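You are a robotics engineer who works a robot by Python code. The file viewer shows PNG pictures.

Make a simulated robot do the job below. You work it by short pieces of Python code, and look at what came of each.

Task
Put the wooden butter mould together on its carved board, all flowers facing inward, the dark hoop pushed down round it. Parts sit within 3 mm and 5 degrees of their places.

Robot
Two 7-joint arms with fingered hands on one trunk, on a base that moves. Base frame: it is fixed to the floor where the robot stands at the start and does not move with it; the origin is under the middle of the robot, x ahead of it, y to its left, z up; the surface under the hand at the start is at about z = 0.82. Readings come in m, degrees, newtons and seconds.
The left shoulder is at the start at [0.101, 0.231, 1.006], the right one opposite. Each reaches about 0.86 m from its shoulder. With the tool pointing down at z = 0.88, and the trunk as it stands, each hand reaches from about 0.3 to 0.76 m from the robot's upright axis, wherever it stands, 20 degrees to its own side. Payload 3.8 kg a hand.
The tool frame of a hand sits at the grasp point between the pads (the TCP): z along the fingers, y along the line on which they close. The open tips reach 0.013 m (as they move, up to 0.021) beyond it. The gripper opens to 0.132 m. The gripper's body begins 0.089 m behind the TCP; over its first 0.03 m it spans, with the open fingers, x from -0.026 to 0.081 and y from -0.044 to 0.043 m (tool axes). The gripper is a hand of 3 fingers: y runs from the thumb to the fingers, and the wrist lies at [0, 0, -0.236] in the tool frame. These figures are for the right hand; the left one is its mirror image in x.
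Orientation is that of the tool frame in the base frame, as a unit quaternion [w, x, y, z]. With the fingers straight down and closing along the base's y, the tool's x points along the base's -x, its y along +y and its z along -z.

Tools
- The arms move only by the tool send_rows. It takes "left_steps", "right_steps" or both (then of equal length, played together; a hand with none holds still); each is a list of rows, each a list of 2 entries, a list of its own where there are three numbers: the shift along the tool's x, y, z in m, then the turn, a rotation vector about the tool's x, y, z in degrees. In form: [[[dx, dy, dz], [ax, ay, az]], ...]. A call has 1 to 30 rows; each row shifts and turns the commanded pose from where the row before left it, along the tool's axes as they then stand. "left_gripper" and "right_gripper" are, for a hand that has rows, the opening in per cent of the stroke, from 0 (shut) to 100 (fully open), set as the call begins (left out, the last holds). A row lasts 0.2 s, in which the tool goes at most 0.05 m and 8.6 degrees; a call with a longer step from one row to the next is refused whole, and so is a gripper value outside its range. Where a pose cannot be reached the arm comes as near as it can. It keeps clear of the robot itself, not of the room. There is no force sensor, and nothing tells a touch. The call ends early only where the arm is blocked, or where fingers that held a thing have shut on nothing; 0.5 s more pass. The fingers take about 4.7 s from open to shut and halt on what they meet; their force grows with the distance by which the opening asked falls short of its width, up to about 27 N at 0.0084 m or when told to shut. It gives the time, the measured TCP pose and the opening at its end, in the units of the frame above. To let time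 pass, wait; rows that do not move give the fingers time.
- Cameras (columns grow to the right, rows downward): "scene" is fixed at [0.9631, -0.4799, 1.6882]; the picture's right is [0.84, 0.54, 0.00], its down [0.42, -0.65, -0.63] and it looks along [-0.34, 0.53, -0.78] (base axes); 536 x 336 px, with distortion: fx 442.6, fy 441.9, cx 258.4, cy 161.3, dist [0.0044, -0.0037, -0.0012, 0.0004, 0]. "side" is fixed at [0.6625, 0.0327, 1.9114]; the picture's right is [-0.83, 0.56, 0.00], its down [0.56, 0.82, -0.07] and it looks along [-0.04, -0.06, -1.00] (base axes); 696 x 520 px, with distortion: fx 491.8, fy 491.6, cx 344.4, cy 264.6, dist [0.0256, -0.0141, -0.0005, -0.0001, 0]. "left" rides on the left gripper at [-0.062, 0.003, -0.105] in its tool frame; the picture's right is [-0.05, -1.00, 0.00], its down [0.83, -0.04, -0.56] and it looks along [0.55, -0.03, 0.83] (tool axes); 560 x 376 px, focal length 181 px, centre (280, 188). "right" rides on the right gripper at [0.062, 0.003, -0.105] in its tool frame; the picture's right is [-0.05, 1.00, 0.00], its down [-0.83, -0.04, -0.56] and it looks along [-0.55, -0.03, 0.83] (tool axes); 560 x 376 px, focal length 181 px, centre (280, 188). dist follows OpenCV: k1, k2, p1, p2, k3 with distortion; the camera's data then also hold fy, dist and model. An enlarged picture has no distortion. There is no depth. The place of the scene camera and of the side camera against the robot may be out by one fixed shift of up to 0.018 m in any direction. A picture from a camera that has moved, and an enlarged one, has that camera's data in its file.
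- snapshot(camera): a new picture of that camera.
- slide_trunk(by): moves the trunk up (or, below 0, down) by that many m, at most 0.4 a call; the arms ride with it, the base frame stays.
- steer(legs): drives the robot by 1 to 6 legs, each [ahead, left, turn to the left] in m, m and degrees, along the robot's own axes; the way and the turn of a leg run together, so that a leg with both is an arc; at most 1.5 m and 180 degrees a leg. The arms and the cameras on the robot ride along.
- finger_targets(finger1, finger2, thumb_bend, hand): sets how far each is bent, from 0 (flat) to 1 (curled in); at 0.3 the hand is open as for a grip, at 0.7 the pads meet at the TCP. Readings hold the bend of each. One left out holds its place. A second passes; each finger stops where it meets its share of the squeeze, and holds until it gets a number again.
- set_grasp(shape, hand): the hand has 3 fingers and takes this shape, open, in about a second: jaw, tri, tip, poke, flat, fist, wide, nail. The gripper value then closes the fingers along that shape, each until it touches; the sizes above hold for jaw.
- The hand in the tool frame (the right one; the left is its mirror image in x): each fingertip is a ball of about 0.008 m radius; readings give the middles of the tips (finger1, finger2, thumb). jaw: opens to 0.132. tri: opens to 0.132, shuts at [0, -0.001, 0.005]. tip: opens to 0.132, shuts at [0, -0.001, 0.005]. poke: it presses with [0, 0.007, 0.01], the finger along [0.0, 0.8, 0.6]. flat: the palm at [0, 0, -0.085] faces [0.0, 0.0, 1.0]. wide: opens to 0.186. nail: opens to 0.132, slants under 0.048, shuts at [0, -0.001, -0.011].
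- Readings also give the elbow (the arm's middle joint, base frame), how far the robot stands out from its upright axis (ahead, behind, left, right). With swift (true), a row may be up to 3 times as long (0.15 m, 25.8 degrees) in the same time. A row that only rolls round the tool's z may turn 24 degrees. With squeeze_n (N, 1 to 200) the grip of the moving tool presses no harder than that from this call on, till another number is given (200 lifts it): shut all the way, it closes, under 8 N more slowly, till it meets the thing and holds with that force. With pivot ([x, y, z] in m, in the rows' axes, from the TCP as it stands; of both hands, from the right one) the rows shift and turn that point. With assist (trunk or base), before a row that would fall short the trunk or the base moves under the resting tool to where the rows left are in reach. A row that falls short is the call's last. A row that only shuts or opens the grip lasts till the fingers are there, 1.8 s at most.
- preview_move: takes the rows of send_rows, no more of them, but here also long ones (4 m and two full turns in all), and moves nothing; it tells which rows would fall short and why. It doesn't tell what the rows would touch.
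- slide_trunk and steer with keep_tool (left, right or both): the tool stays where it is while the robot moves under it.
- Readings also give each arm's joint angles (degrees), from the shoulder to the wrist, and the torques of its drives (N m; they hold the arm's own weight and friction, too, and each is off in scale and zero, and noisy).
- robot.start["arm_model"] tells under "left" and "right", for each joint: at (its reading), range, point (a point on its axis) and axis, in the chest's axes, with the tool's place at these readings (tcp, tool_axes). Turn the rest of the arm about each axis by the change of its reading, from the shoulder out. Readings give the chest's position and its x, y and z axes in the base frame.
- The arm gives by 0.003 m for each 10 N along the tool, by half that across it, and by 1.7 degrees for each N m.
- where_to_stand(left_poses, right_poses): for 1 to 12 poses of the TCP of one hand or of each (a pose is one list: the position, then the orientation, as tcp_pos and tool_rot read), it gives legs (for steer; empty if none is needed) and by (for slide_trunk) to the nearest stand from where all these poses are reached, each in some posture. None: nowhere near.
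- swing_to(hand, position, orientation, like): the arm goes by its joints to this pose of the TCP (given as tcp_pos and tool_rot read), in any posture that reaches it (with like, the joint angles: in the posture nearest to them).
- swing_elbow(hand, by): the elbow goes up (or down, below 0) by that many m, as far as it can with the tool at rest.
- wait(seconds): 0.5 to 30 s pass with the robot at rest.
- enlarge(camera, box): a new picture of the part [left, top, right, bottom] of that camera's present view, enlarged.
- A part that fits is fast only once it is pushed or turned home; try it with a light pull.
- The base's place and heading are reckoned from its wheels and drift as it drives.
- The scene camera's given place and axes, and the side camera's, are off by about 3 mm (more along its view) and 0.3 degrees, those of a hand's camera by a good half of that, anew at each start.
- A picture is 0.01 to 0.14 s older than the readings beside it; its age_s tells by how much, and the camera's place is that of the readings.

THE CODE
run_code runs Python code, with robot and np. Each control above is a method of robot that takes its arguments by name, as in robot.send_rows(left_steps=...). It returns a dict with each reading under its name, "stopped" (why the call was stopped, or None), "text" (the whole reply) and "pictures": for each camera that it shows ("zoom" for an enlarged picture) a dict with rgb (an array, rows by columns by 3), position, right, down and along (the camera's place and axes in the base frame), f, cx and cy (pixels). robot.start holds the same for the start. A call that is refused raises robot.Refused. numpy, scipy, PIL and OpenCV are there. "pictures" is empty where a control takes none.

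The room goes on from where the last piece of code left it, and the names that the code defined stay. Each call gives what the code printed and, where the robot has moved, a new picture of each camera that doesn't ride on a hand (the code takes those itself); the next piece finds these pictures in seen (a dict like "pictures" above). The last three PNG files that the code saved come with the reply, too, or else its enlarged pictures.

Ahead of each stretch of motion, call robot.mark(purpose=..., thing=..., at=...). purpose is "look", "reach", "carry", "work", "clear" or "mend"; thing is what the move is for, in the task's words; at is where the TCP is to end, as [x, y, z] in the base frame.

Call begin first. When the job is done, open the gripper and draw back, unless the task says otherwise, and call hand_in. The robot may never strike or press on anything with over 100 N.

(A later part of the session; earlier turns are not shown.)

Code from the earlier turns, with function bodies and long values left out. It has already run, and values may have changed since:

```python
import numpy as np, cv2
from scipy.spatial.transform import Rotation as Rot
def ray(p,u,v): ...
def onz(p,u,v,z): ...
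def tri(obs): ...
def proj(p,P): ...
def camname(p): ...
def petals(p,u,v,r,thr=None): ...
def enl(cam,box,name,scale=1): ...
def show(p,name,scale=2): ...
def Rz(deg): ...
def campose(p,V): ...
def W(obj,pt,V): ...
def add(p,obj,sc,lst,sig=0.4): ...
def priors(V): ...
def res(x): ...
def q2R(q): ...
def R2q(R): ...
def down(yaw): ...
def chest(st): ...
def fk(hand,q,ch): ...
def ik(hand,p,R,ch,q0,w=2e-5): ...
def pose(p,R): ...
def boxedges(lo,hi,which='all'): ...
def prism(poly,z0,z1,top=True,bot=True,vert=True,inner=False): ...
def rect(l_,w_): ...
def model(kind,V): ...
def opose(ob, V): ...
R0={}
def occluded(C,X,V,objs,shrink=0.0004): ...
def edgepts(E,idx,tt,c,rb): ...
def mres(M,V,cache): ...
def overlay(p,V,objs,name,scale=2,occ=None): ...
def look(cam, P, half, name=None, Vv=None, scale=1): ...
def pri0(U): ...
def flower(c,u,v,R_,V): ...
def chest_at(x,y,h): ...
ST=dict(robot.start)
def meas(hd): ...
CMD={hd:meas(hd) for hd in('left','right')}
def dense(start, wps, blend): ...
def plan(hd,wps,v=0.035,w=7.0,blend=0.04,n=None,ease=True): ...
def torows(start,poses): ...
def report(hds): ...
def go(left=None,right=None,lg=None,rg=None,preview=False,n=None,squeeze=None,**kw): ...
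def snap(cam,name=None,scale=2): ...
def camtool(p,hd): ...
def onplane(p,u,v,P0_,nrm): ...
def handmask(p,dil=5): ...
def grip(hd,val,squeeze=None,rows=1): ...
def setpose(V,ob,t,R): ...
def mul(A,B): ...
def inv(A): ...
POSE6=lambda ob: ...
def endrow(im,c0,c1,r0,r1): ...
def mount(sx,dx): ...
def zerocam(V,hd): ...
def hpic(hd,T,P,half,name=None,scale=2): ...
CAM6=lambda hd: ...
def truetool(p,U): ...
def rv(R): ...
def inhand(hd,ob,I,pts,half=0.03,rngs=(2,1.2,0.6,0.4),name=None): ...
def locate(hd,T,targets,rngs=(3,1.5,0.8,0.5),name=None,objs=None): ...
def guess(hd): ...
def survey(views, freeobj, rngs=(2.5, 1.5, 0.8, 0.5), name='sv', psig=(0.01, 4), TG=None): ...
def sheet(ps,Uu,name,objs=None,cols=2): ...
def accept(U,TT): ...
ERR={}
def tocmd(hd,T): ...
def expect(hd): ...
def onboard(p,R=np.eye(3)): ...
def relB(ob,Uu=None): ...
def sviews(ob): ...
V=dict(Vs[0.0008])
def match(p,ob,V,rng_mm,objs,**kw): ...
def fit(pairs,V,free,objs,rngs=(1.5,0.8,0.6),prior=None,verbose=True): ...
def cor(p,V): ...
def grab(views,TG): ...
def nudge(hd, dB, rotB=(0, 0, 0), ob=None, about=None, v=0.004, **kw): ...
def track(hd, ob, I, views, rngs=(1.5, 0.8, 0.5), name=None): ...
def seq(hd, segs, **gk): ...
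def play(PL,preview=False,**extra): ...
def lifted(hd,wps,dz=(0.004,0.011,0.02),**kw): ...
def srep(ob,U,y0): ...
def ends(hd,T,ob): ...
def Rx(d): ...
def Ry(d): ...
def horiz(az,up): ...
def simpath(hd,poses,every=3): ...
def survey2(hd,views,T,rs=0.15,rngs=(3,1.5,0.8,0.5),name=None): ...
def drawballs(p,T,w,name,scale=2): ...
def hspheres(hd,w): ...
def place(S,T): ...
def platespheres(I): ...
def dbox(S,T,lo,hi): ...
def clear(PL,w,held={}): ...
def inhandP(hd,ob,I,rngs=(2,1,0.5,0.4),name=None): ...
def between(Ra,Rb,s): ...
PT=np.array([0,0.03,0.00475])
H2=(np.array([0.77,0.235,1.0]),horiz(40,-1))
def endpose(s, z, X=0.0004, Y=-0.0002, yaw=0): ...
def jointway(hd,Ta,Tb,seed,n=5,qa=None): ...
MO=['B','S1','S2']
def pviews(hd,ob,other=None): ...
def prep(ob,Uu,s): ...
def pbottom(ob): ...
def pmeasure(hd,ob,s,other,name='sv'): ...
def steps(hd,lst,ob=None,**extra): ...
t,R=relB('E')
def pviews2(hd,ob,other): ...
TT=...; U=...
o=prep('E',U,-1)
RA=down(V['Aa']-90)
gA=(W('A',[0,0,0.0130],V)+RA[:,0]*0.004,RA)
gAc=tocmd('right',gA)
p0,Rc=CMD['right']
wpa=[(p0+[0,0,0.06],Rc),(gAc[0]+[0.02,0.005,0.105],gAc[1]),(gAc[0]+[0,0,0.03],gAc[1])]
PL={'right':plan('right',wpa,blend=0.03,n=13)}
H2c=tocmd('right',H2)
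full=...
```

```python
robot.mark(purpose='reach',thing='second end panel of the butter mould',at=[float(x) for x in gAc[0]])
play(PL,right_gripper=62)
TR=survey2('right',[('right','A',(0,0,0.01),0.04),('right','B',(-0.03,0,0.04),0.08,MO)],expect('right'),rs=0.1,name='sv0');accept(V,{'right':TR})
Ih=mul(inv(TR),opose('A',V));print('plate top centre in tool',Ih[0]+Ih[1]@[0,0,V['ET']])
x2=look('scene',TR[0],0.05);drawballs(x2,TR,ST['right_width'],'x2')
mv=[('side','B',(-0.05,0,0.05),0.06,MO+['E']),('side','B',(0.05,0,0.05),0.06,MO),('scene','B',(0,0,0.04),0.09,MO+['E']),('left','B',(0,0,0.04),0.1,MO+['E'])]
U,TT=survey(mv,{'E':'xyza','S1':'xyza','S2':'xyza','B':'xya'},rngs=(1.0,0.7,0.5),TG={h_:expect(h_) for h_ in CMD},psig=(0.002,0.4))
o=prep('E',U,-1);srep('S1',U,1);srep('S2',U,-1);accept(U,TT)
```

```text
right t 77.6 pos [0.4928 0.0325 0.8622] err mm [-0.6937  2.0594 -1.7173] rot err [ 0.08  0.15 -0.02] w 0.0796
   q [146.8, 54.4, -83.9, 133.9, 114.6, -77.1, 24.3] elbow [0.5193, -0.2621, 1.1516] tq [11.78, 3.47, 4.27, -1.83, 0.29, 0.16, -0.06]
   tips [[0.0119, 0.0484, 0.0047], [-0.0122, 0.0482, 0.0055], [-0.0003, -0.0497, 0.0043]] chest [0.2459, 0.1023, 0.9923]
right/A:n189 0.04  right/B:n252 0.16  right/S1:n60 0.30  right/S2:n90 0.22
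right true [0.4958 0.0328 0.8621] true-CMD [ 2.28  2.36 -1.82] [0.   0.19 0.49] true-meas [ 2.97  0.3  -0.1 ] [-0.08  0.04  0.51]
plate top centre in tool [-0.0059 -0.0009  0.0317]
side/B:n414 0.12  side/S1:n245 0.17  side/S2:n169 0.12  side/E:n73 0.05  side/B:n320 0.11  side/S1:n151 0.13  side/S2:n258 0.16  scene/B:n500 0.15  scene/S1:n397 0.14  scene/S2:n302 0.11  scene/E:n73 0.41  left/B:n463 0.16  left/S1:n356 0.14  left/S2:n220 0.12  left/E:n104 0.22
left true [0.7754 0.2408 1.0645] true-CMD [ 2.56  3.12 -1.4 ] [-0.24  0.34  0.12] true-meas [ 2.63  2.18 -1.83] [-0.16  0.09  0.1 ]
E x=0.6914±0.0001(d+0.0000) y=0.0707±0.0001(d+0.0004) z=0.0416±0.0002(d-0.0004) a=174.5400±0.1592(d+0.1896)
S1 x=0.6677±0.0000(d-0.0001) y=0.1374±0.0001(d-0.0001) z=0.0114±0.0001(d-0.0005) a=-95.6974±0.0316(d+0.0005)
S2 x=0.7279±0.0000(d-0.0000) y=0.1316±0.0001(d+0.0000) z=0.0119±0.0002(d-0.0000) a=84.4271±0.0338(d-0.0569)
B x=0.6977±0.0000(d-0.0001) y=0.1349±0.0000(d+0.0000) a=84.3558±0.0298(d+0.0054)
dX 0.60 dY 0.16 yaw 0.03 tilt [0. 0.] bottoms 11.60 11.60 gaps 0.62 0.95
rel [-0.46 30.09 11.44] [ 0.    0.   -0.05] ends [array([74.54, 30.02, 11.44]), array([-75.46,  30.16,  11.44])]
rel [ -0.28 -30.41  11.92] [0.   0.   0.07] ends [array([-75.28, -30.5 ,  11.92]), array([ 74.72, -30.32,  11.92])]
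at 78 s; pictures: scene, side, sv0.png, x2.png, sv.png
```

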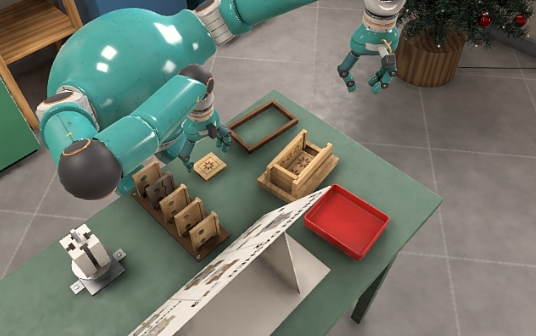

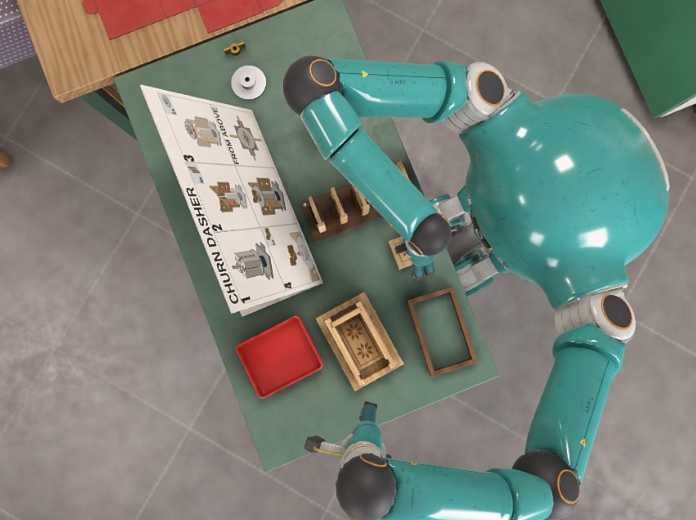

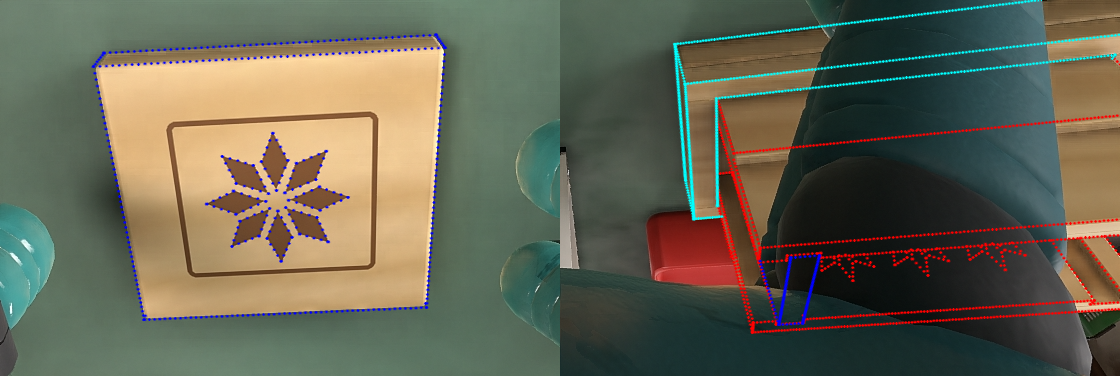

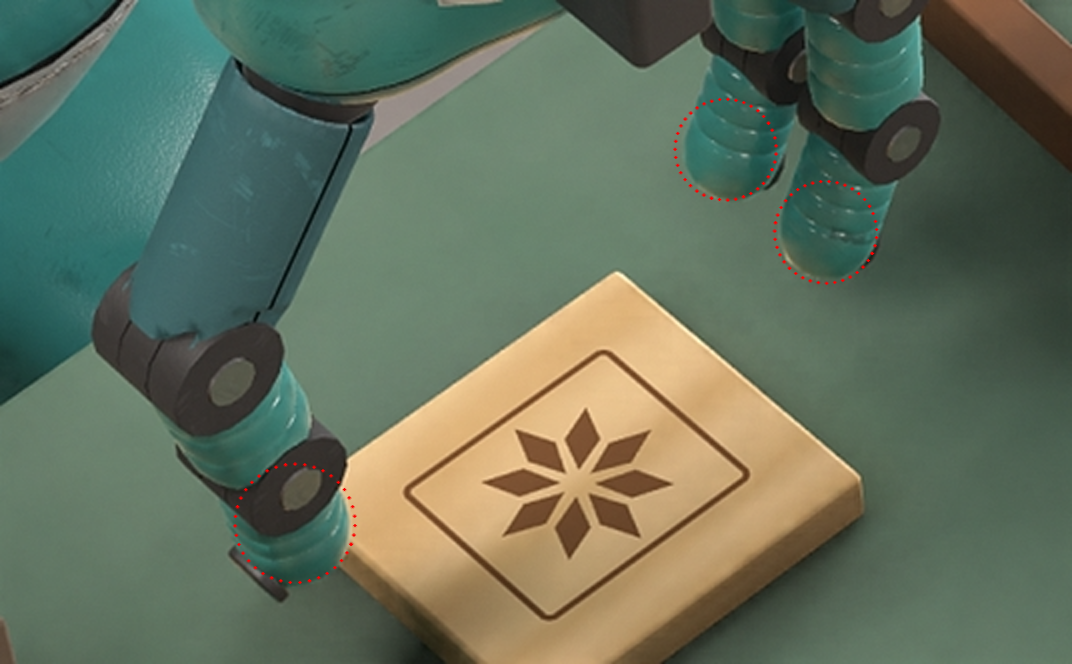

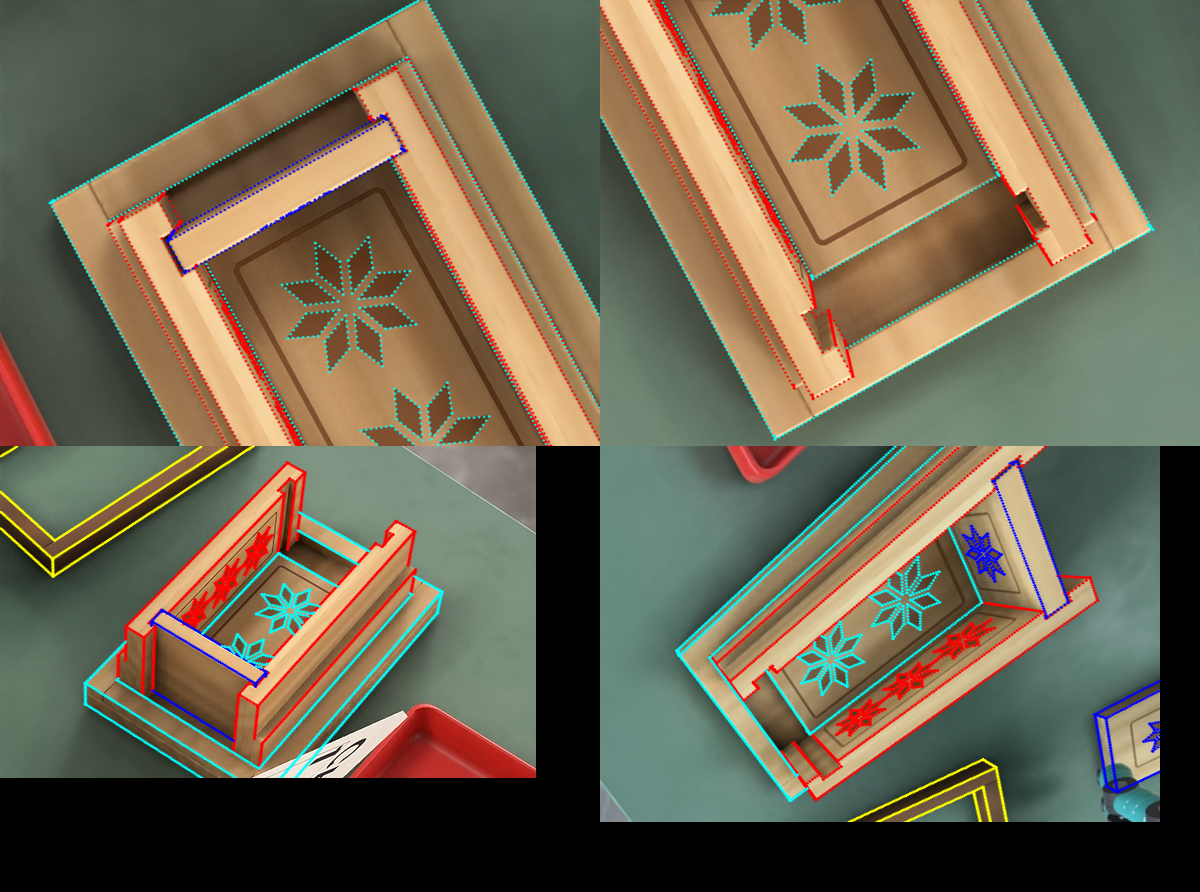

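```python
V['S1z']=V['S2z']=0.0119
ERR['right']=(np.array([0.003,0.0018,-0.001]),ERR['right'][1]);gAc=tocmd('right',gA)
go(right=[(gAc[0]+[0,0,0.012],gAc[1]),gAc],rg=57,v=0.01,blend=0.005)
TR=survey2('right',[('right','A',(0,0,0.01),0.04)],expect('right'),rs=0.05,name='sv0');hz=TR[0][2]-V['zt'];print('tcp above table',hz)
Ih=mul(inv(TR),opose('A',V));print('plate top centre in tool',Ih[0]+Ih[1]@[0,0,V['ET']])
```

```text
right t 78.9 pos [0.494  0.03   0.8348] err mm [-0.3937  0.2594 -0.1173] rot err [-0.38 -0.11  0.09] w 0.0746
   q [144.0, 53.2, -86.3, 135.3, 109.4, -75.4, 26.2] elbow [0.5247, -0.2602, 1.1392] tq [12.17, 3.42, 4.82, -0.82, 0.29, 0.19, -0.05]
   tips [[0.0122, 0.0458, 0.0045], [-0.0113, 0.0446, 0.0042], [0.0, -0.0466, 0.0033]] chest [0.2459, 0.1024, 0.9923]
right/A:n190 0.05
right true [0.4983 0.0309 0.8352] true-CMD [3.95 1.21 0.27] [-0.01  0.19  0.5 ] true-meas [4.34 0.95 0.38] [0.37 0.3  0.41]
tcp above table 0.014266762766274033
plate top centre in tool [-0.0029  0.0004  0.0048]
at 79 s; pictures: scene, side, sv0.png
```

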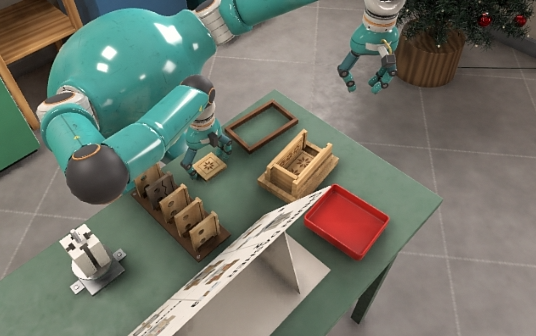

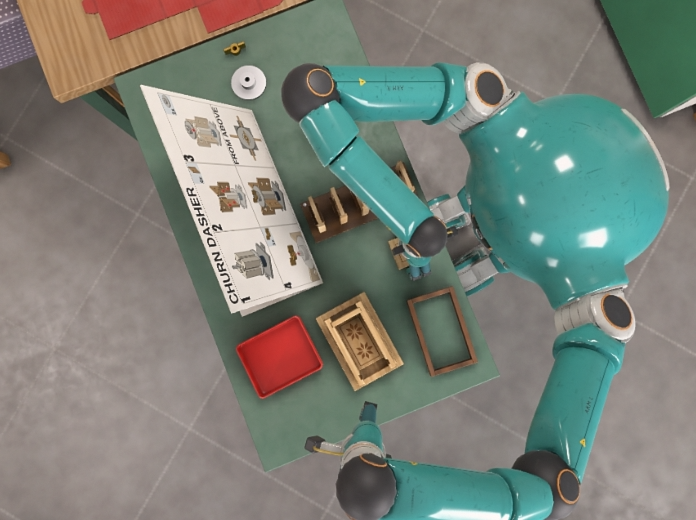

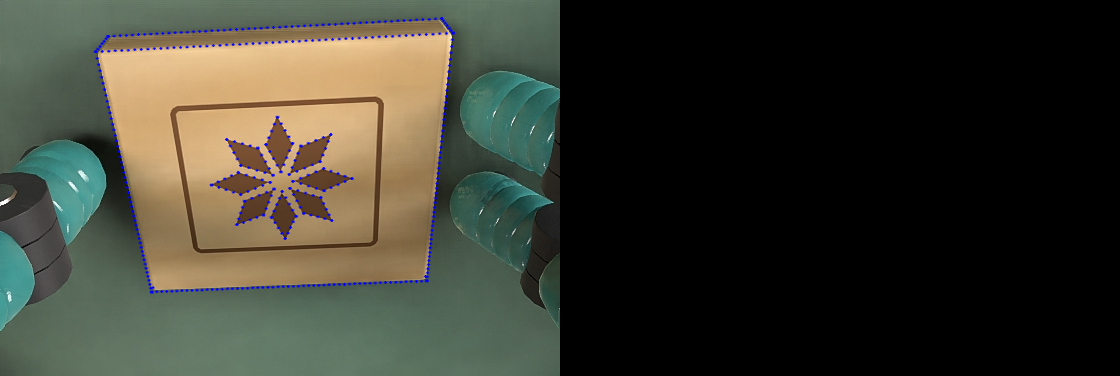

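```python
accept(V,{'right':TR})
p0,Rc=CMD['right']
go(right=[(p0+[0,0,-0.0017],Rc)],v=0.005)
grip('right',0,8)
IA=inhandP('right','A',Ih);print(IA[0])
robot.mark(purpose='carry',thing='second end panel of the butter mould',at=[float(x) for x in H2[0]])
p0,Rc=CMD['right']
play({'right':[(p0+[0,0,z],Rc) for z in(0.003,0.009,0.017,0.025,0.03)]})
IA=inhandP('right','A',IA,name='ih');print(IA)
x1=look('scene',CMD['right'][0]-[0,0,0.005],0.05,'x1',scale=1)
H2c=tocmd('right',H2);p0,Rc=CMD['right']
PL={'right':plan('right',[(p0+[0.04,0.02,0.09],between(Rc,H2c[1],0.15)),(H2c[0]+[-0.08,-0.07,0],between(Rc,H2c[1],0.75)),H2c],blend=0.06)}
play(PL,preview=True);cl=clear(PL,{'left':0.029,'right':0.063},{'right':IA})
```

```text
right t 79.4 pos [0.494  0.0299 0.8346] err mm [-0.3937  0.1594  1.3827] rot err [-0.04 -0.16 -0.02] w 0.0746
   q [144.0, 53.2, -86.3, 135.4, 109.3, -75.3, 26.2] elbow [0.5247, -0.2602, 1.1392] tq [11.36, 3.06, 4.23, -0.58, 0.22, 0.24, -0.03]
   tips [[0.0122, 0.0458, 0.0045], [-0.0113, 0.0446, 0.0042], [0.0, -0.0466, 0.0033]] chest [0.2458, 0.1023, 0.9924]
right t 80.9 pos [0.494  0.0304 0.8346] err mm [-0.3937  0.6594  1.3827] rot err [ 0.07 -0.17 -0.02] w 0.0623
   q [143.9, 53.3, -86.3, 135.4, 109.2, -75.2, 26.2] elbow [0.5287, -0.2601, 1.1385] tq [11.15, 2.98, 3.5, -0.7, 0.32, -0.15, -0.03]
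   tips [[0.012, 0.0398, 0.0051], [-0.0114, 0.0401, 0.0046], [-0.0002, -0.0387, 0.0036]] chest [0.2459, 0.1024, 0.9923]
right/A:n175 0.05
[-0.003   0.0009  0.0138]
right t 82.2 pos [0.4942 0.0296 0.8624] err mm [-0.1937 -0.1406 -0.8173] rot err [-0.15 -0.14  0.09] w 0.0623
   q [146.3, 54.6, -83.2, 133.8, 114.3, -78.1, 24.3] elbow [0.5206, -0.2611, 1.1518] tq [12.4, 2.51, 4.71, -2.06, 0.28, 0.05, -0.04]
   tips [[0.012, 0.0398, 0.0051], [-0.0114, 0.0401, 0.0046], [-0.0002, -0.0398, 0.0041]] chest [0.2459, 0.1023, 0.9923]
right/A:n176 0.05
(array([-0.003 ,  0.0005,  0.0138]), array([[-0.0021,  1.    ,  0.0018],
       [ 1.    ,  0.0021, -0.0002],
       [-0.0002,  0.0018, -1.    ]]))
17 rows: every row is in reach
right fingertips at the last pose, as now bent (base frame): [[0.744, 0.269, 0.987], [0.744, 0.269, 1.011], [0.794, 0.206, 0.999]]
{'right-mould': (0.019, 16), 'right-card': (0.147, 11), 'right-rack': (0.035, 0), 'right-table': (0.038, 0), 'hands': (0.015, 14)}
at 82 s; pictures: scene, side, ih.png, x1.png
```

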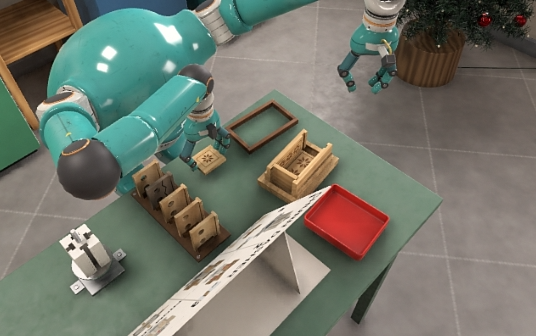

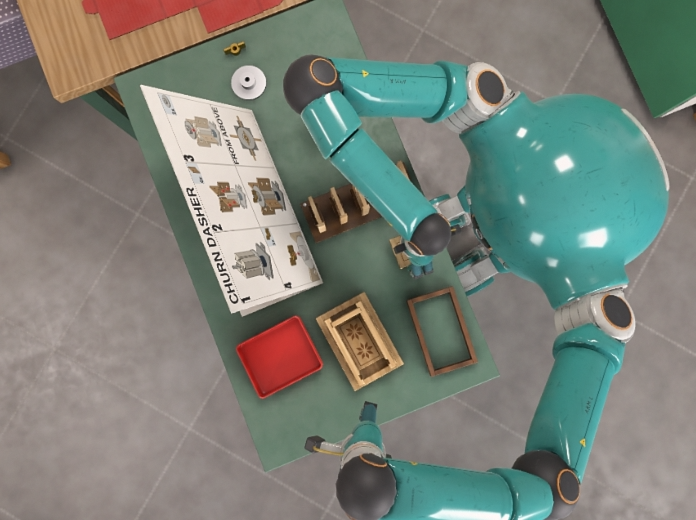

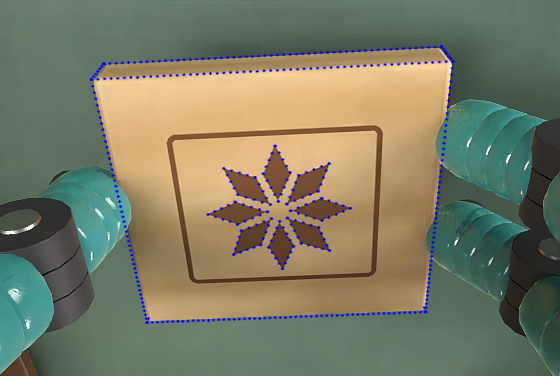

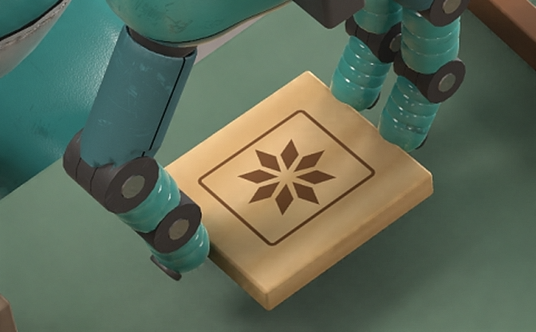

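```python
play(PL)
IA2=inhandP('right','A',IA);print(IA2[0])
R0['A']=Rx(90);IAR=(IA2[0],IA2[1]@Rz(180))
setpose(V,'A',*mul(expect('right'),IAR));print({q:round(V[q],4) for q in POSE6('A')})
hv=[('scene','A',(0,0,0.005),0.05),('side','A',(0,0,0.005),0.05),('left','A',(0,0.015,0.005),0.04),('left','B',(0,0,0.04),0.1,MO),('left','O',(0,0,0.01),0.1,['O'])]
U,TT=survey(hv,{'A':'xyzabc'},rngs=(3,1.5,0.8,0.5),TG={'left':expect('left')},psig=(0.005,0.5))
Ih=mul(inv(TT['left']),opose('A',U));print('plate top centre in left tool',Ih[0]+Ih[1]@PT,Ih[1])
```

```text
right t 86.1 pos [0.7662 0.233  0.9976] err mm [ 0.1501 -0.7945 -2.1332] rot err [-0.36 -0.03 -0.07] w 0.0623
   q [130.8, 40.5, -87.9, 114.3, -1.9, -54.9, 15.1] elbow [0.5688, -0.2125, 1.0598] tq [15.62, 4.44, 6.64, -0.15, -0.56, -0.26, 0.0]
   tips [[0.012, 0.0398, 0.0051], [-0.0114, 0.0401, 0.0046], [-0.0002, -0.0398, 0.0041]] chest [0.2459, 0.1023, 0.9926]
right/A:n151 0.06
[-0.0031  0.0005  0.0138]
{'Ax': np.float64(0.7803), 'Ay': np.float64(0.2443), 'Az': np.float64(0.1821), 'Aa': np.float64(-49.8137), 'Ab': np.float64(-0.0513), 'Ac': np.float64(0.0884)}
scene/A:n162 0.10  side/A:n89 0.07  left/A:n63 0.14  left/B:n316 0.28  left/S1:n250 0.26  left/S2:n122 0.11  left/O:n78 0.12
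left true [0.7757 0.2407 1.0653] true-CMD [ 2.85  3.07 -0.6 ] [-0.22  0.37  0.14] true-meas [ 3.02  2.23 -1.42] [-0.14  0.13  0.11]
A x=0.7796±0.0000(d-0.0006) y=0.2448±0.0001(d+0.0005) z=0.1798±0.0002(d-0.0023) a=-49.9469±0.1096(d-0.1332) b=-0.5686±0.1706(d-0.5172) c=0.2531±0.1341(d+0.1647)
plate top centre in left tool [0.0006 0.0014 0.0345] [[-1.      0.0071  0.0001]
 [-0.0001  0.003  -1.    ]
 [-0.0071 -1.     -0.003 ]]
at 86 s; pictures: scene, side, sv.png
```

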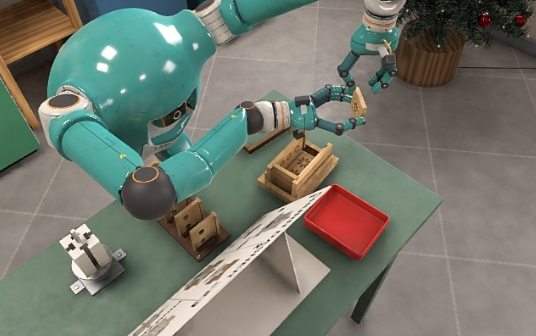

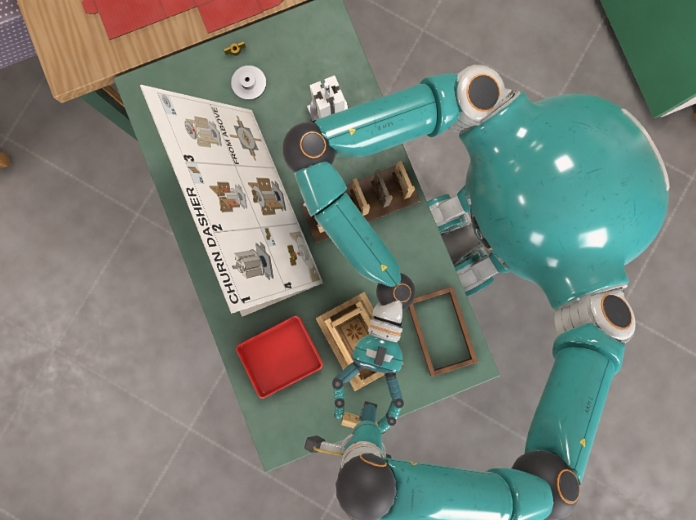

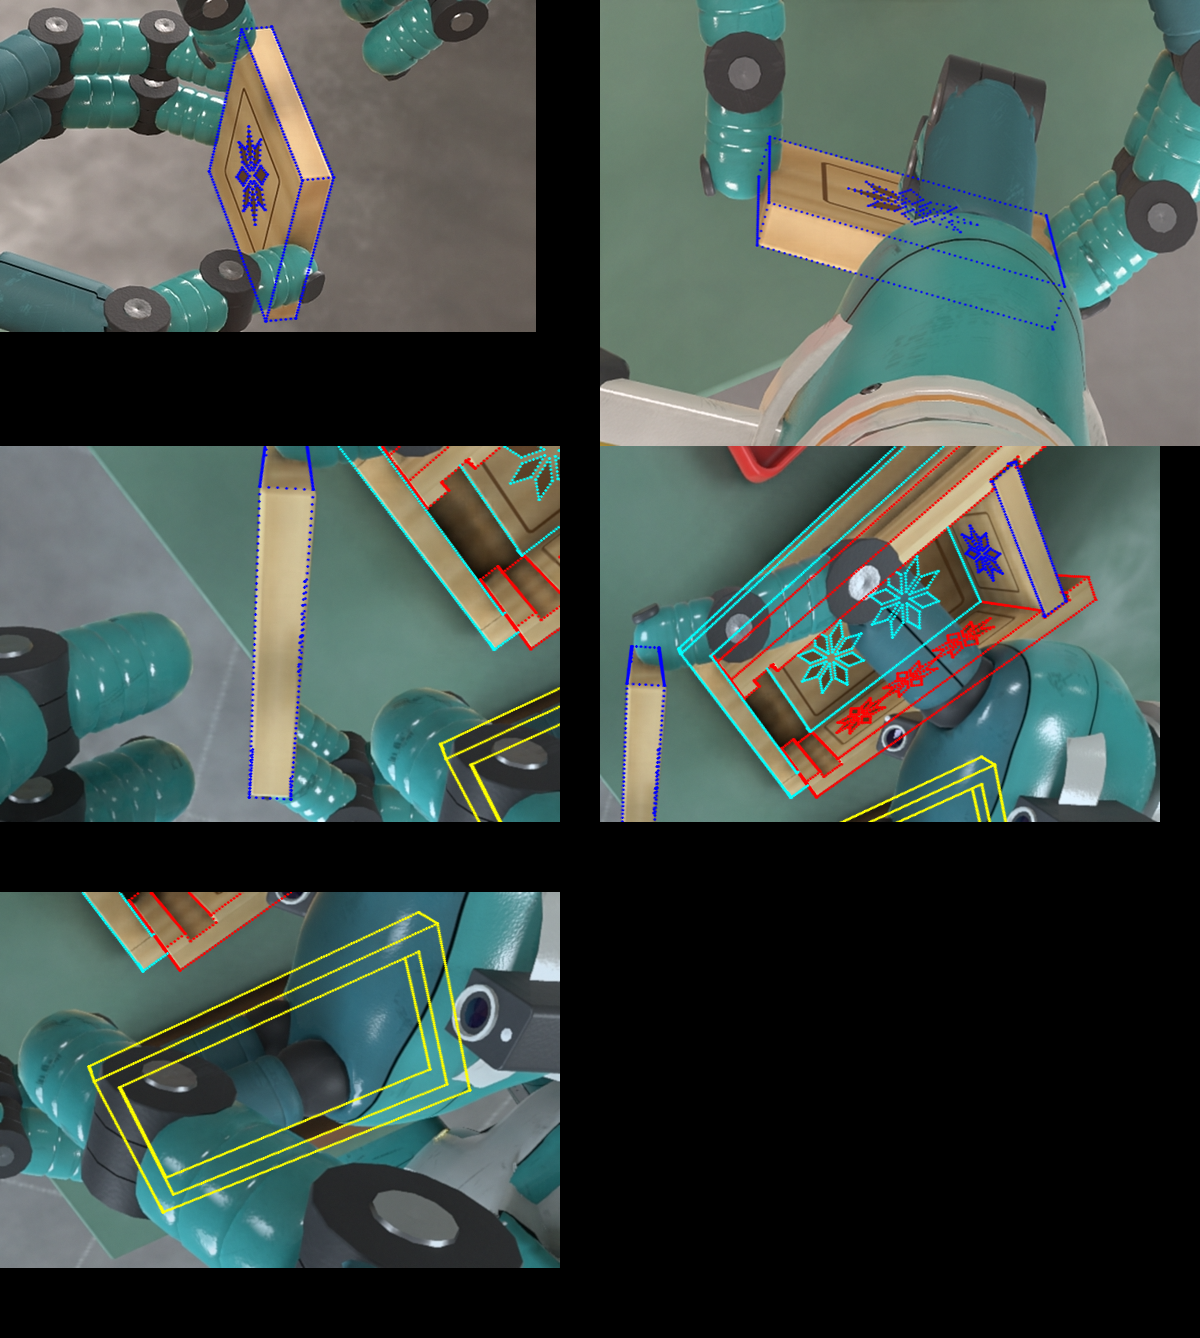

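```python
accept(U,TT)
p0,Rc=CMD['left'];tgt=(p0+Rc@[0.0006,0.0012,0.0435],Rc)
PL={'left':plan('left',[tgt],v=0.018)}
play(PL,preview=True);cl=clear(PL,{'left':0.022,'right':0.063})
if cl>0.004:
    robot.mark(purpose='reach',thing='second end panel of the butter mould, from the right hand',at=[float(x) for x in tgt[0]])
    play(PL,left_gripper=15)
    grip('left',0,15)
    IA3=inhandP('right','A',IAR,name='ih');print(IA3)
    if 0.003<ST['left_width']<0.0095:
        robot.mark(purpose='clear',thing='second end panel of the butter mould',at=[0.535,0.217,0.87])
        grip('right',62)
        IA3=inhandP('right','A',IA3,name='ih');print(IA3)
        setpose(V,'A',*mul(mul(opose('A',V),inv(IAR)),IA3))
        U,TT=survey(hv[:4],{'A':'xyzabc'},rngs=(1.5,0.8,0.5),TG={'left':expect('left')},psig=(0.005,0.3))
        IAL=mul(inv(TT['left']),opose('A',U));print('plate top centre in left tool',IAL[0]+IAL[1]@PT,IAL[1]);accept(U,TT)
```

```text
5 rows: every row is in reach
left fingertips at the last pose, as now bent (base frame): [[0.798, 0.246, 1.017], [0.783, 0.264, 1.016], [0.755, 0.225, 1.018]]
{'left-mould': (0.117, 4), 'left-card': (0.225, 3), 'left-rack': (0.351, 4), 'left-table': (0.186, 4), 'hands': (0.017, 4)}
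left t 87.4 pos [0.7733 0.2409 1.0217] err mm [-0.0949  1.9464 -0.678 ] rot err [-0.08  0.24  0.03] w 0.0194
   q [145.9, 64.8, -80.8, 75.4, -68.1, 109.9, -86.8] elbow [0.5872, 0.4451, 1.147] tq [21.11, 0.77, 5.04, -0.92, 0.04, -0.03, -0.04]
   tips [[-0.0113, 0.0174, 0.0052], [0.0122, 0.0177, 0.0049], [0.0, -0.019, 0.0032]] chest [0.2459, 0.1024, 0.9925]
left t 88.7 pos [0.7733 0.2408 1.0216] err mm [-0.0949  1.8464 -0.778 ] rot err [-0.08  0.24  0.03] w 0.0066
   q [145.9, 64.8, -80.8, 75.4, -68.1, 109.9, -86.8] elbow [0.5872, 0.4451, 1.147] tq [21.65, 0.89, 5.23, -0.79, 0.11, -0.05, -0.06]
   tips [[-0.0111, 0.01, 0.0043], [0.0124, 0.0107, 0.0048], [0.0002, -0.011, 0.0029]] chest [0.2459, 0.1023, 0.9926]
right/A:n139 0.06
(array([-0.0032,  0.0005,  0.0138]), array([[ 0.001 , -1.    , -0.0011],
       [-1.    , -0.001 , -0.0036],
       [ 0.0036,  0.0011, -1.    ]]))
right t 89.9 pos [0.7663 0.2331 0.9977] err mm [ 0.2501 -0.6945 -2.0332] rot err [-0.19  0.21  0.01] w 0.0793
   q [130.8, 40.5, -87.9, 114.2, -1.8, -55.0, 15.1] elbow [0.5688, -0.2125, 1.0598] tq [15.83, 4.38, 6.72, -0.13, -0.5, -0.15, -0.04]
   tips [[0.0109, 0.0479, 0.0048], [-0.0122, 0.0474, 0.0048], [-0.0006, -0.0483, 0.004]] chest [0.2459, 0.1023, 0.9926]
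right/A:n152 0.05
(array([-0.0038,  0.0007,  0.0133]), array([[ 0.005 , -0.9999, -0.0136],
       [-1.    , -0.005 , -0.0049],
       [ 0.0048,  0.0136, -0.9999]]))
scene/A:n154 0.10  side/A:n86 0.09  left/A:n79 0.18  left/B:n282 0.22  left/S1:n271 0.25  left/S2:n150 0.17
left true [0.7752 0.2425 1.0216] true-CMD [ 1.77  3.59 -0.8 ] [-0.36  0.38  0.21] true-meas [ 1.96  1.75 -0.42] [-0.27  0.13  0.18]
A x=0.7793±0.0000(d+0.0002) y=0.2446±0.0001(d-0.0000) z=0.1807±0.0001(d+0.0001) a=-50.0531±0.0998(d-0.1959) b=-0.7289±0.1346(d+0.0704) c=0.9781±0.1136(d+0.0315)
plate top centre in left tool [-0.0011  0.0003 -0.0101] [[-1.     -0.0006  0.0032]
 [-0.0032  0.0129 -0.9999]
 [ 0.0006 -0.9999 -0.0129]]
at 90 s; pictures: scene, side, ih.png, sv.png
```

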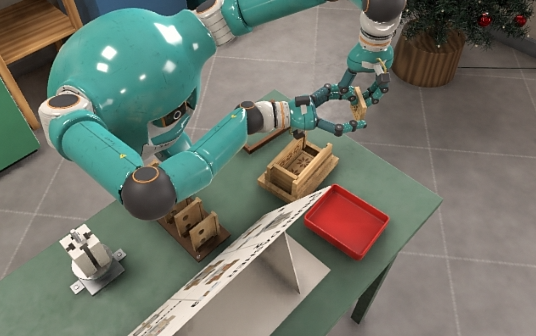

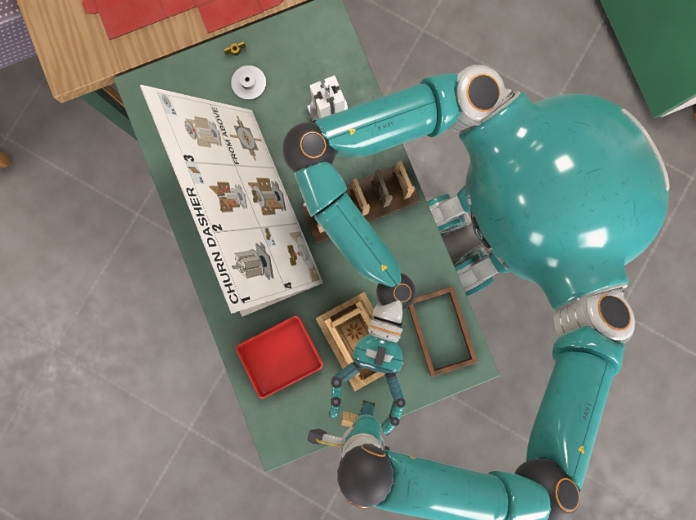

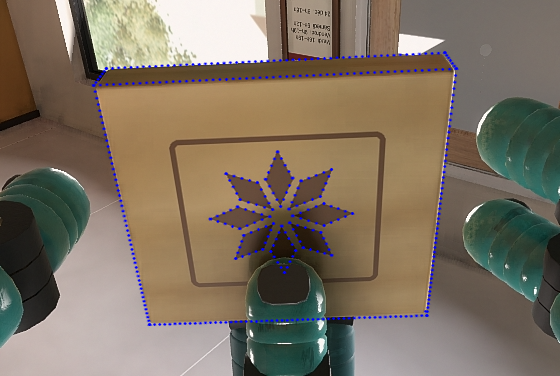

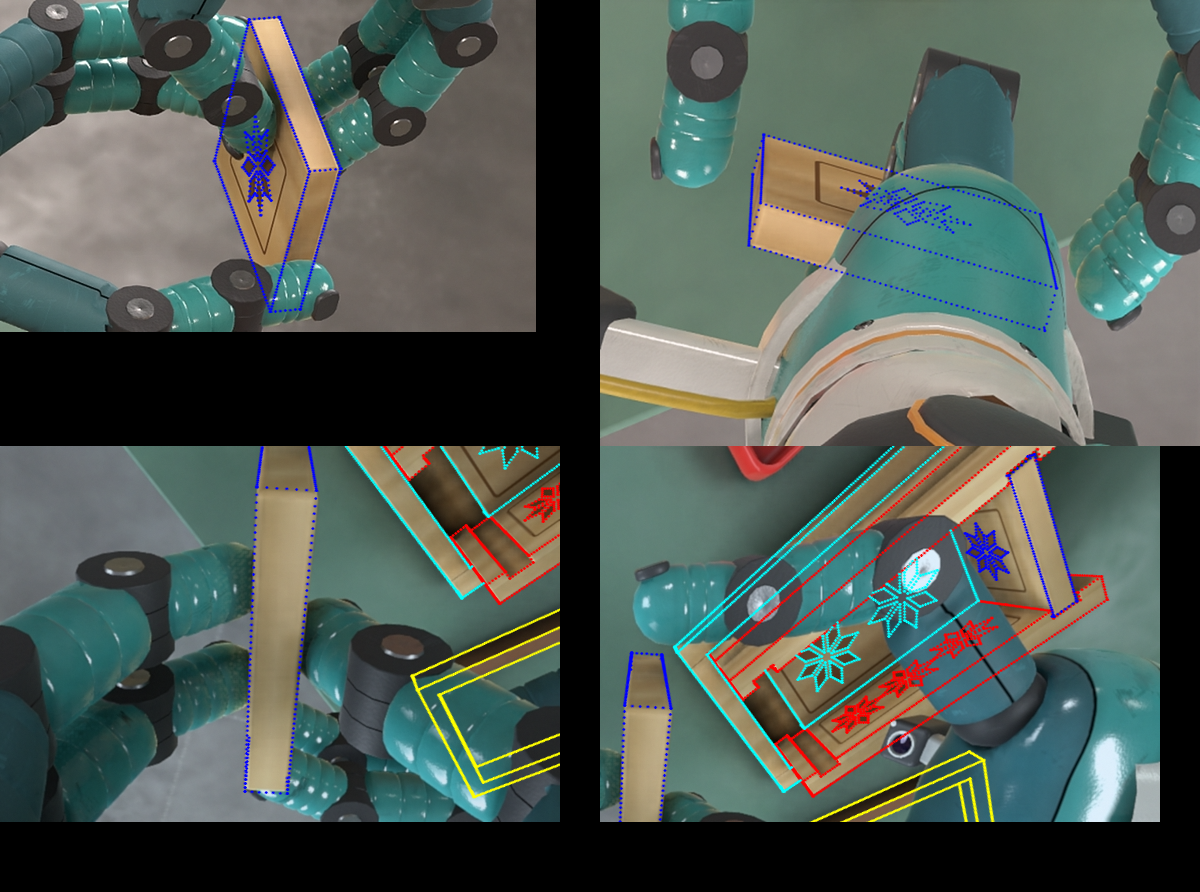

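```python
ERR['right']=(np.array([0.0035,0.0013,0.0]),Rot.from_rotvec(np.radians([-0.05,0.05,0.48])).as_matrix())
ERR['left']=(np.array([0.0026,0.0027,-0.0005]),Rot.from_rotvec(np.radians([-0.2,0.25,0.17])).as_matrix())
RO=down(V['Oa']);gO=(W('O',[0,0,0.0148],V),RO);gOc=tocmd('right',gO)
hovO=(gOc[0]+[0,0,0.04],gOc[1])
p0,Rc=CMD['right']
wps=jointway('right',(p0-Rc[:,2]*0.06+[0,0,0.005],Rc),(hovO[0]+[0.01,0,0.03],hovO[1]),[140,35,-82,100,108,-88,-60])
PLr=plan('right',wps+[hovO],blend=0.04,w=8)
simpath('right',PLr)
hov=tocmd('left',mul(endpose(1,0.077,X=-0.0002,Y=-0.00015,yaw=0.15),inv(IAL)))
PLl=[CMD['left']]*8+plan('left',[(hov[0]+[0.004,0.002,0.03],hov[1]),hov],v=0.015,w=6,blend=0.03)
PL={'left':PLl,'right':PLr};play(PL,preview=True);clear(PL,{'left':0.01,'right':0.122},{'left':IAL});print(len(PLl),len(PLr))
```

```text
[131.  47. -88. 128.  -1. -62.  15.] [147.  21. -75.  93. 113. -90. -65.] 3.356828067187878e-06
[[0.746 0.195 0.978]
 [0.749 0.194 0.948]
 [0.728 0.196 0.921]
 [0.684 0.201 0.901]
 [0.62  0.209 0.894]]
0 [131.  42. -88. 117.  -2. -57.  15.] elbow [ 0.57  -0.218  1.062] 0.0
3 [140.  43. -91. 122.  20. -64.   6.] elbow [ 0.559 -0.212  1.109] 0.0
6 [148.  37. -93. 113.  52. -65. -13.] elbow [ 0.551 -0.167  1.148] 0.0
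9 [151.  31. -90. 105.  81. -70. -36.] elbow [ 0.547 -0.133  1.159] 0.0
12 [150.  26. -83.  98. 103. -80. -56.] elbow [ 0.549 -0.105  1.152] 0.0
15 [148.  21. -79.  96. 114. -85. -64.] elbow [ 0.554 -0.081  1.135] 0.0
16 [147.  21. -80.  97. 113. -84. -63.] elbow [ 0.556 -0.081  1.131] 0.0
20 rows: every row is in reach
left fingertips at the last pose, as now bent (base frame): [[0.712, 0.202, 0.944], [0.689, 0.205, 0.943], [0.698, 0.182, 0.945]]
right fingertips at the last pose, as now bent (base frame): [[0.485, 0.22, 0.87], [0.493, 0.243, 0.87], [0.582, 0.203, 0.871]]
{'left-mould': (0.002, 19), 'left-card': (0.179, 19), 'left-rack': (0.256, 19), 'left-table': (0.074, 19), 'right-mould': (0.002, 12), 'right-card': (0.139, 3), 'right-rack': (0.129, 1), 'right-table': (0.04, 10), 'hands': (0.024, 4)}
20 17
at 90 s; pictures: scene, side
```

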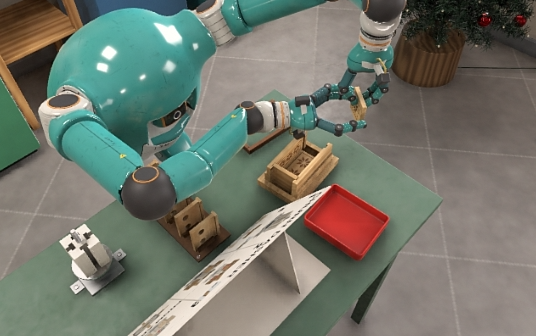

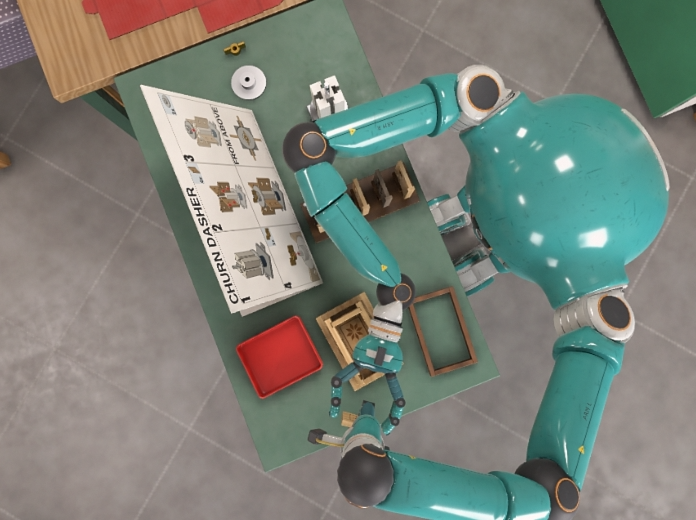

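```python
wps2=[wps[0]]+[(np.array(p),w[1]) for w,p in zip(wps[1:-1],[(0.705,0.197,0.995),(0.685,0.2,0.982),(0.655,0.204,0.968),(0.62,0.208,0.95),(0.58,0.213,0.93)])]+[wps[-1]]
PLr=plan('right',wps2+[hovO],blend=0.04,w=8)
simpath('right',PLr)
PL={'left':PLl,'right':PLr};play(PL,preview=True);clear(PL,{'left':0.01,'right':0.122},{'left':IAL});print(len(PLl),len(PLr))
clear({'left':[(hov[0]-[0,0,z],hov[1]) for z in(0,0.03,0.065)],'right':[hovO]*3},{'left':0.022,'right':0.122})
```

```text
0 [131.  42. -88. 117.  -2. -57.  15.] elbow [ 0.57  -0.218  1.062] 0.0
3 [141.  43. -88. 128.  21. -70.   8.] elbow [ 0.555 -0.212  1.119] 0.0
6 [152.  37. -86. 122.  54. -75.  -6.] elbow [ 0.539 -0.166  1.17 ] 0.0
9 [155.  32. -81. 113.  81. -78. -26.] elbow [ 0.533 -0.135  1.182] 0.0
12 [152.  27. -77. 103.  99. -83. -46.] elbow [ 0.542 -0.108  1.166] 0.0
15 [147.  21. -75.  95. 111. -89. -62.] elbow [ 0.557 -0.085  1.13 ] 0.0
17 [145.  20. -76.  97. 110. -87. -62.] elbow [ 0.562 -0.081  1.117] 0.0
20 rows: every row is in reach
left fingertips at the last pose, as now bent (base frame): [[0.712, 0.202, 0.944], [0.689, 0.205, 0.943], [0.698, 0.182, 0.945]]
right fingertips at the last pose, as now bent (base frame): [[0.485, 0.221, 0.87], [0.492, 0.244, 0.87], [0.581, 0.203, 0.871]]
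{'left-mould': (0.002, 19), 'left-card': (0.179, 19), 'left-rack': (0.256, 19), 'left-table': (0.074, 19), 'right-mould': (0.02, 0), 'right-card': (0.149, 2), 'right-rack': (0.131, 1), 'right-table': (0.04, 17), 'hands': (0.027, 0)}
20 18
{'left-mould': (-0.012, 2), 'left-card': (0.161, 2), 'left-rack': (0.242, 2), 'left-table': (0.047, 2), 'right-mould': (0.04, 0), 'right-card': (0.226, 0), 'right-rack': (0.22, 0), 'right-table': (0.04, 0), 'hands': (0.053, 2)}
at 90 s; pictures: scene, side
```

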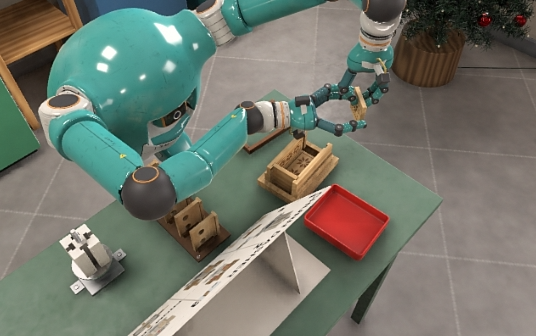

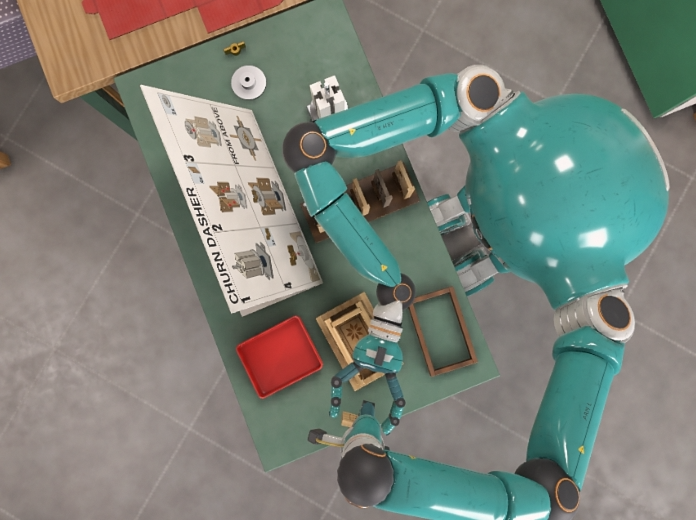

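```python
robot.mark(purpose='carry',thing='second end panel of the butter mould',at=[float(x) for x in hov[0]-[0,0,0.065]])
PL['left']=PLl+[(hov[0]-[0,0,0.0007],hov[1]),(hov[0]-[0,0,0.001],hov[1])]
play(PL,right_gripper=93)
setpose(V,'A',*mul(expect('left'),IAL))
def pviews(hd,ob,other=None):
    return [('scene',ob,(0,-0.015,0.005),0.05,[ob]+MO),(hd,ob,(0.033,-0.03,0.005),0.02,[ob,'S1','S2']),(hd,ob,(0,0.015,0.005),0.045,[ob]+MO),(hd,'B',(0,0,0.05),0.08,MO),('side',ob,(0,-0.02,0.005),0.06,[ob]+MO),(other,'B',(0.03,0,0.06),0.09,[ob]+MO)]
U,TT=survey(pviews('left','A','right')+[('right','O',(0,0,0.01),0.1)],{'A':'xyzabc'},rngs=(2.5,1.5,0.8,0.5),TG={hd:expect(hd) for hd in CMD},psig=(0.005,0.4))
o=prep('A',U,1)
I=mul(inv(TT['left']),opose('A',U));print(I[0]+I[1]@PT,rv(I[1]@IAL[1].T))
```

```text
left t 94.5 pos [0.6995 0.1929 0.9467] err mm [-0.4861  1.2699 -0.5775] rot err [ 0.42 -0.17 -0.02] w 0.0066
   q [145.4, 68.0, -86.0, 101.2, -64.7, 96.3, -23.6] elbow [0.5804, 0.4607, 1.14] tq [19.72, 0.67, 5.65, -1.14, 0.04, -0.02, -0.01]
   tips [[-0.0111, 0.01, 0.0043], [0.0124, 0.0107, 0.0048], [0.0002, -0.011, 0.0029]] chest [0.2459, 0.1024, 0.9928]
right t 94.5 pos [0.5336 0.2179 0.8753] err mm [-1.1376  0.8754 -0.4173] rot err [-0.05  0.05  0.15] w 0.1227
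   q [142.9, 19.8, -74.5, 96.7, 108.6, -89.1, -61.2] elbow [0.5638, -0.0791, 1.1086] tq [14.2, 6.53, 5.87, -1.08, 0.23, 0.11, -0.04]
   tips [[0.0122, 0.0685, 0.0049], [-0.0128, 0.0689, 0.005], [-0.0001, -0.0718, 0.0042]] chest [0.2459, 0.1024, 0.9928]
scene/A:n158 0.09  scene/B:n73 0.17  scene/S1:n206 0.16  scene/S2:n73 0.16  left/A:n19 0.09  left/S2:n67 0.09  left/A:n79 0.21  left/B:n169 0.11  left/S1:n148 0.10  left/S2:n40 0.09  left/B:n367 0.12  left/S1:n193 0.13  left/S2:n309 0.19  side/A:n22 0.18  side/B:n177 0.13  side/S1:n136 0.13  side/S2:n222 0.19  right/A:n68 0.14  right/B:n147 0.27  right/S1:n117 0.53  right/S2:n50 0.14  right/O:n649 0.11
left true [0.7023 0.195  0.9471] true-CMD [ 2.35  3.35 -0.22] [ 0.13 -0.19  0.01] true-meas [2.84 2.08 0.36] [-0.29 -0.03  0.03]
right true [0.5372 0.2184 0.8761] true-CMD [2.46 1.39 0.38] [-0.11  0.17  0.46] true-meas [3.6  0.52 0.8 ] [-0.06  0.12  0.32]
A x=0.7037±0.0001(d-0.0005) y=0.1998±0.0001(d+0.0007) z=0.1057±0.0001(d-0.0003) a=-5.6483±0.1050(d-0.1541) b=0.0837±0.1182(d+0.0837) c=-0.0137±0.1423(d-0.0137)
dX 0.84 dY 0.56 yaw -0.16 tilt [-0.01 -0.08] bottoms 75.68 75.69 gaps 0.10 1.21
[-0.001   0.0003 -0.0095] [ 0.29  0.4  -0.  ]
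at 95 s; pictures: scene, side, sv.png
```

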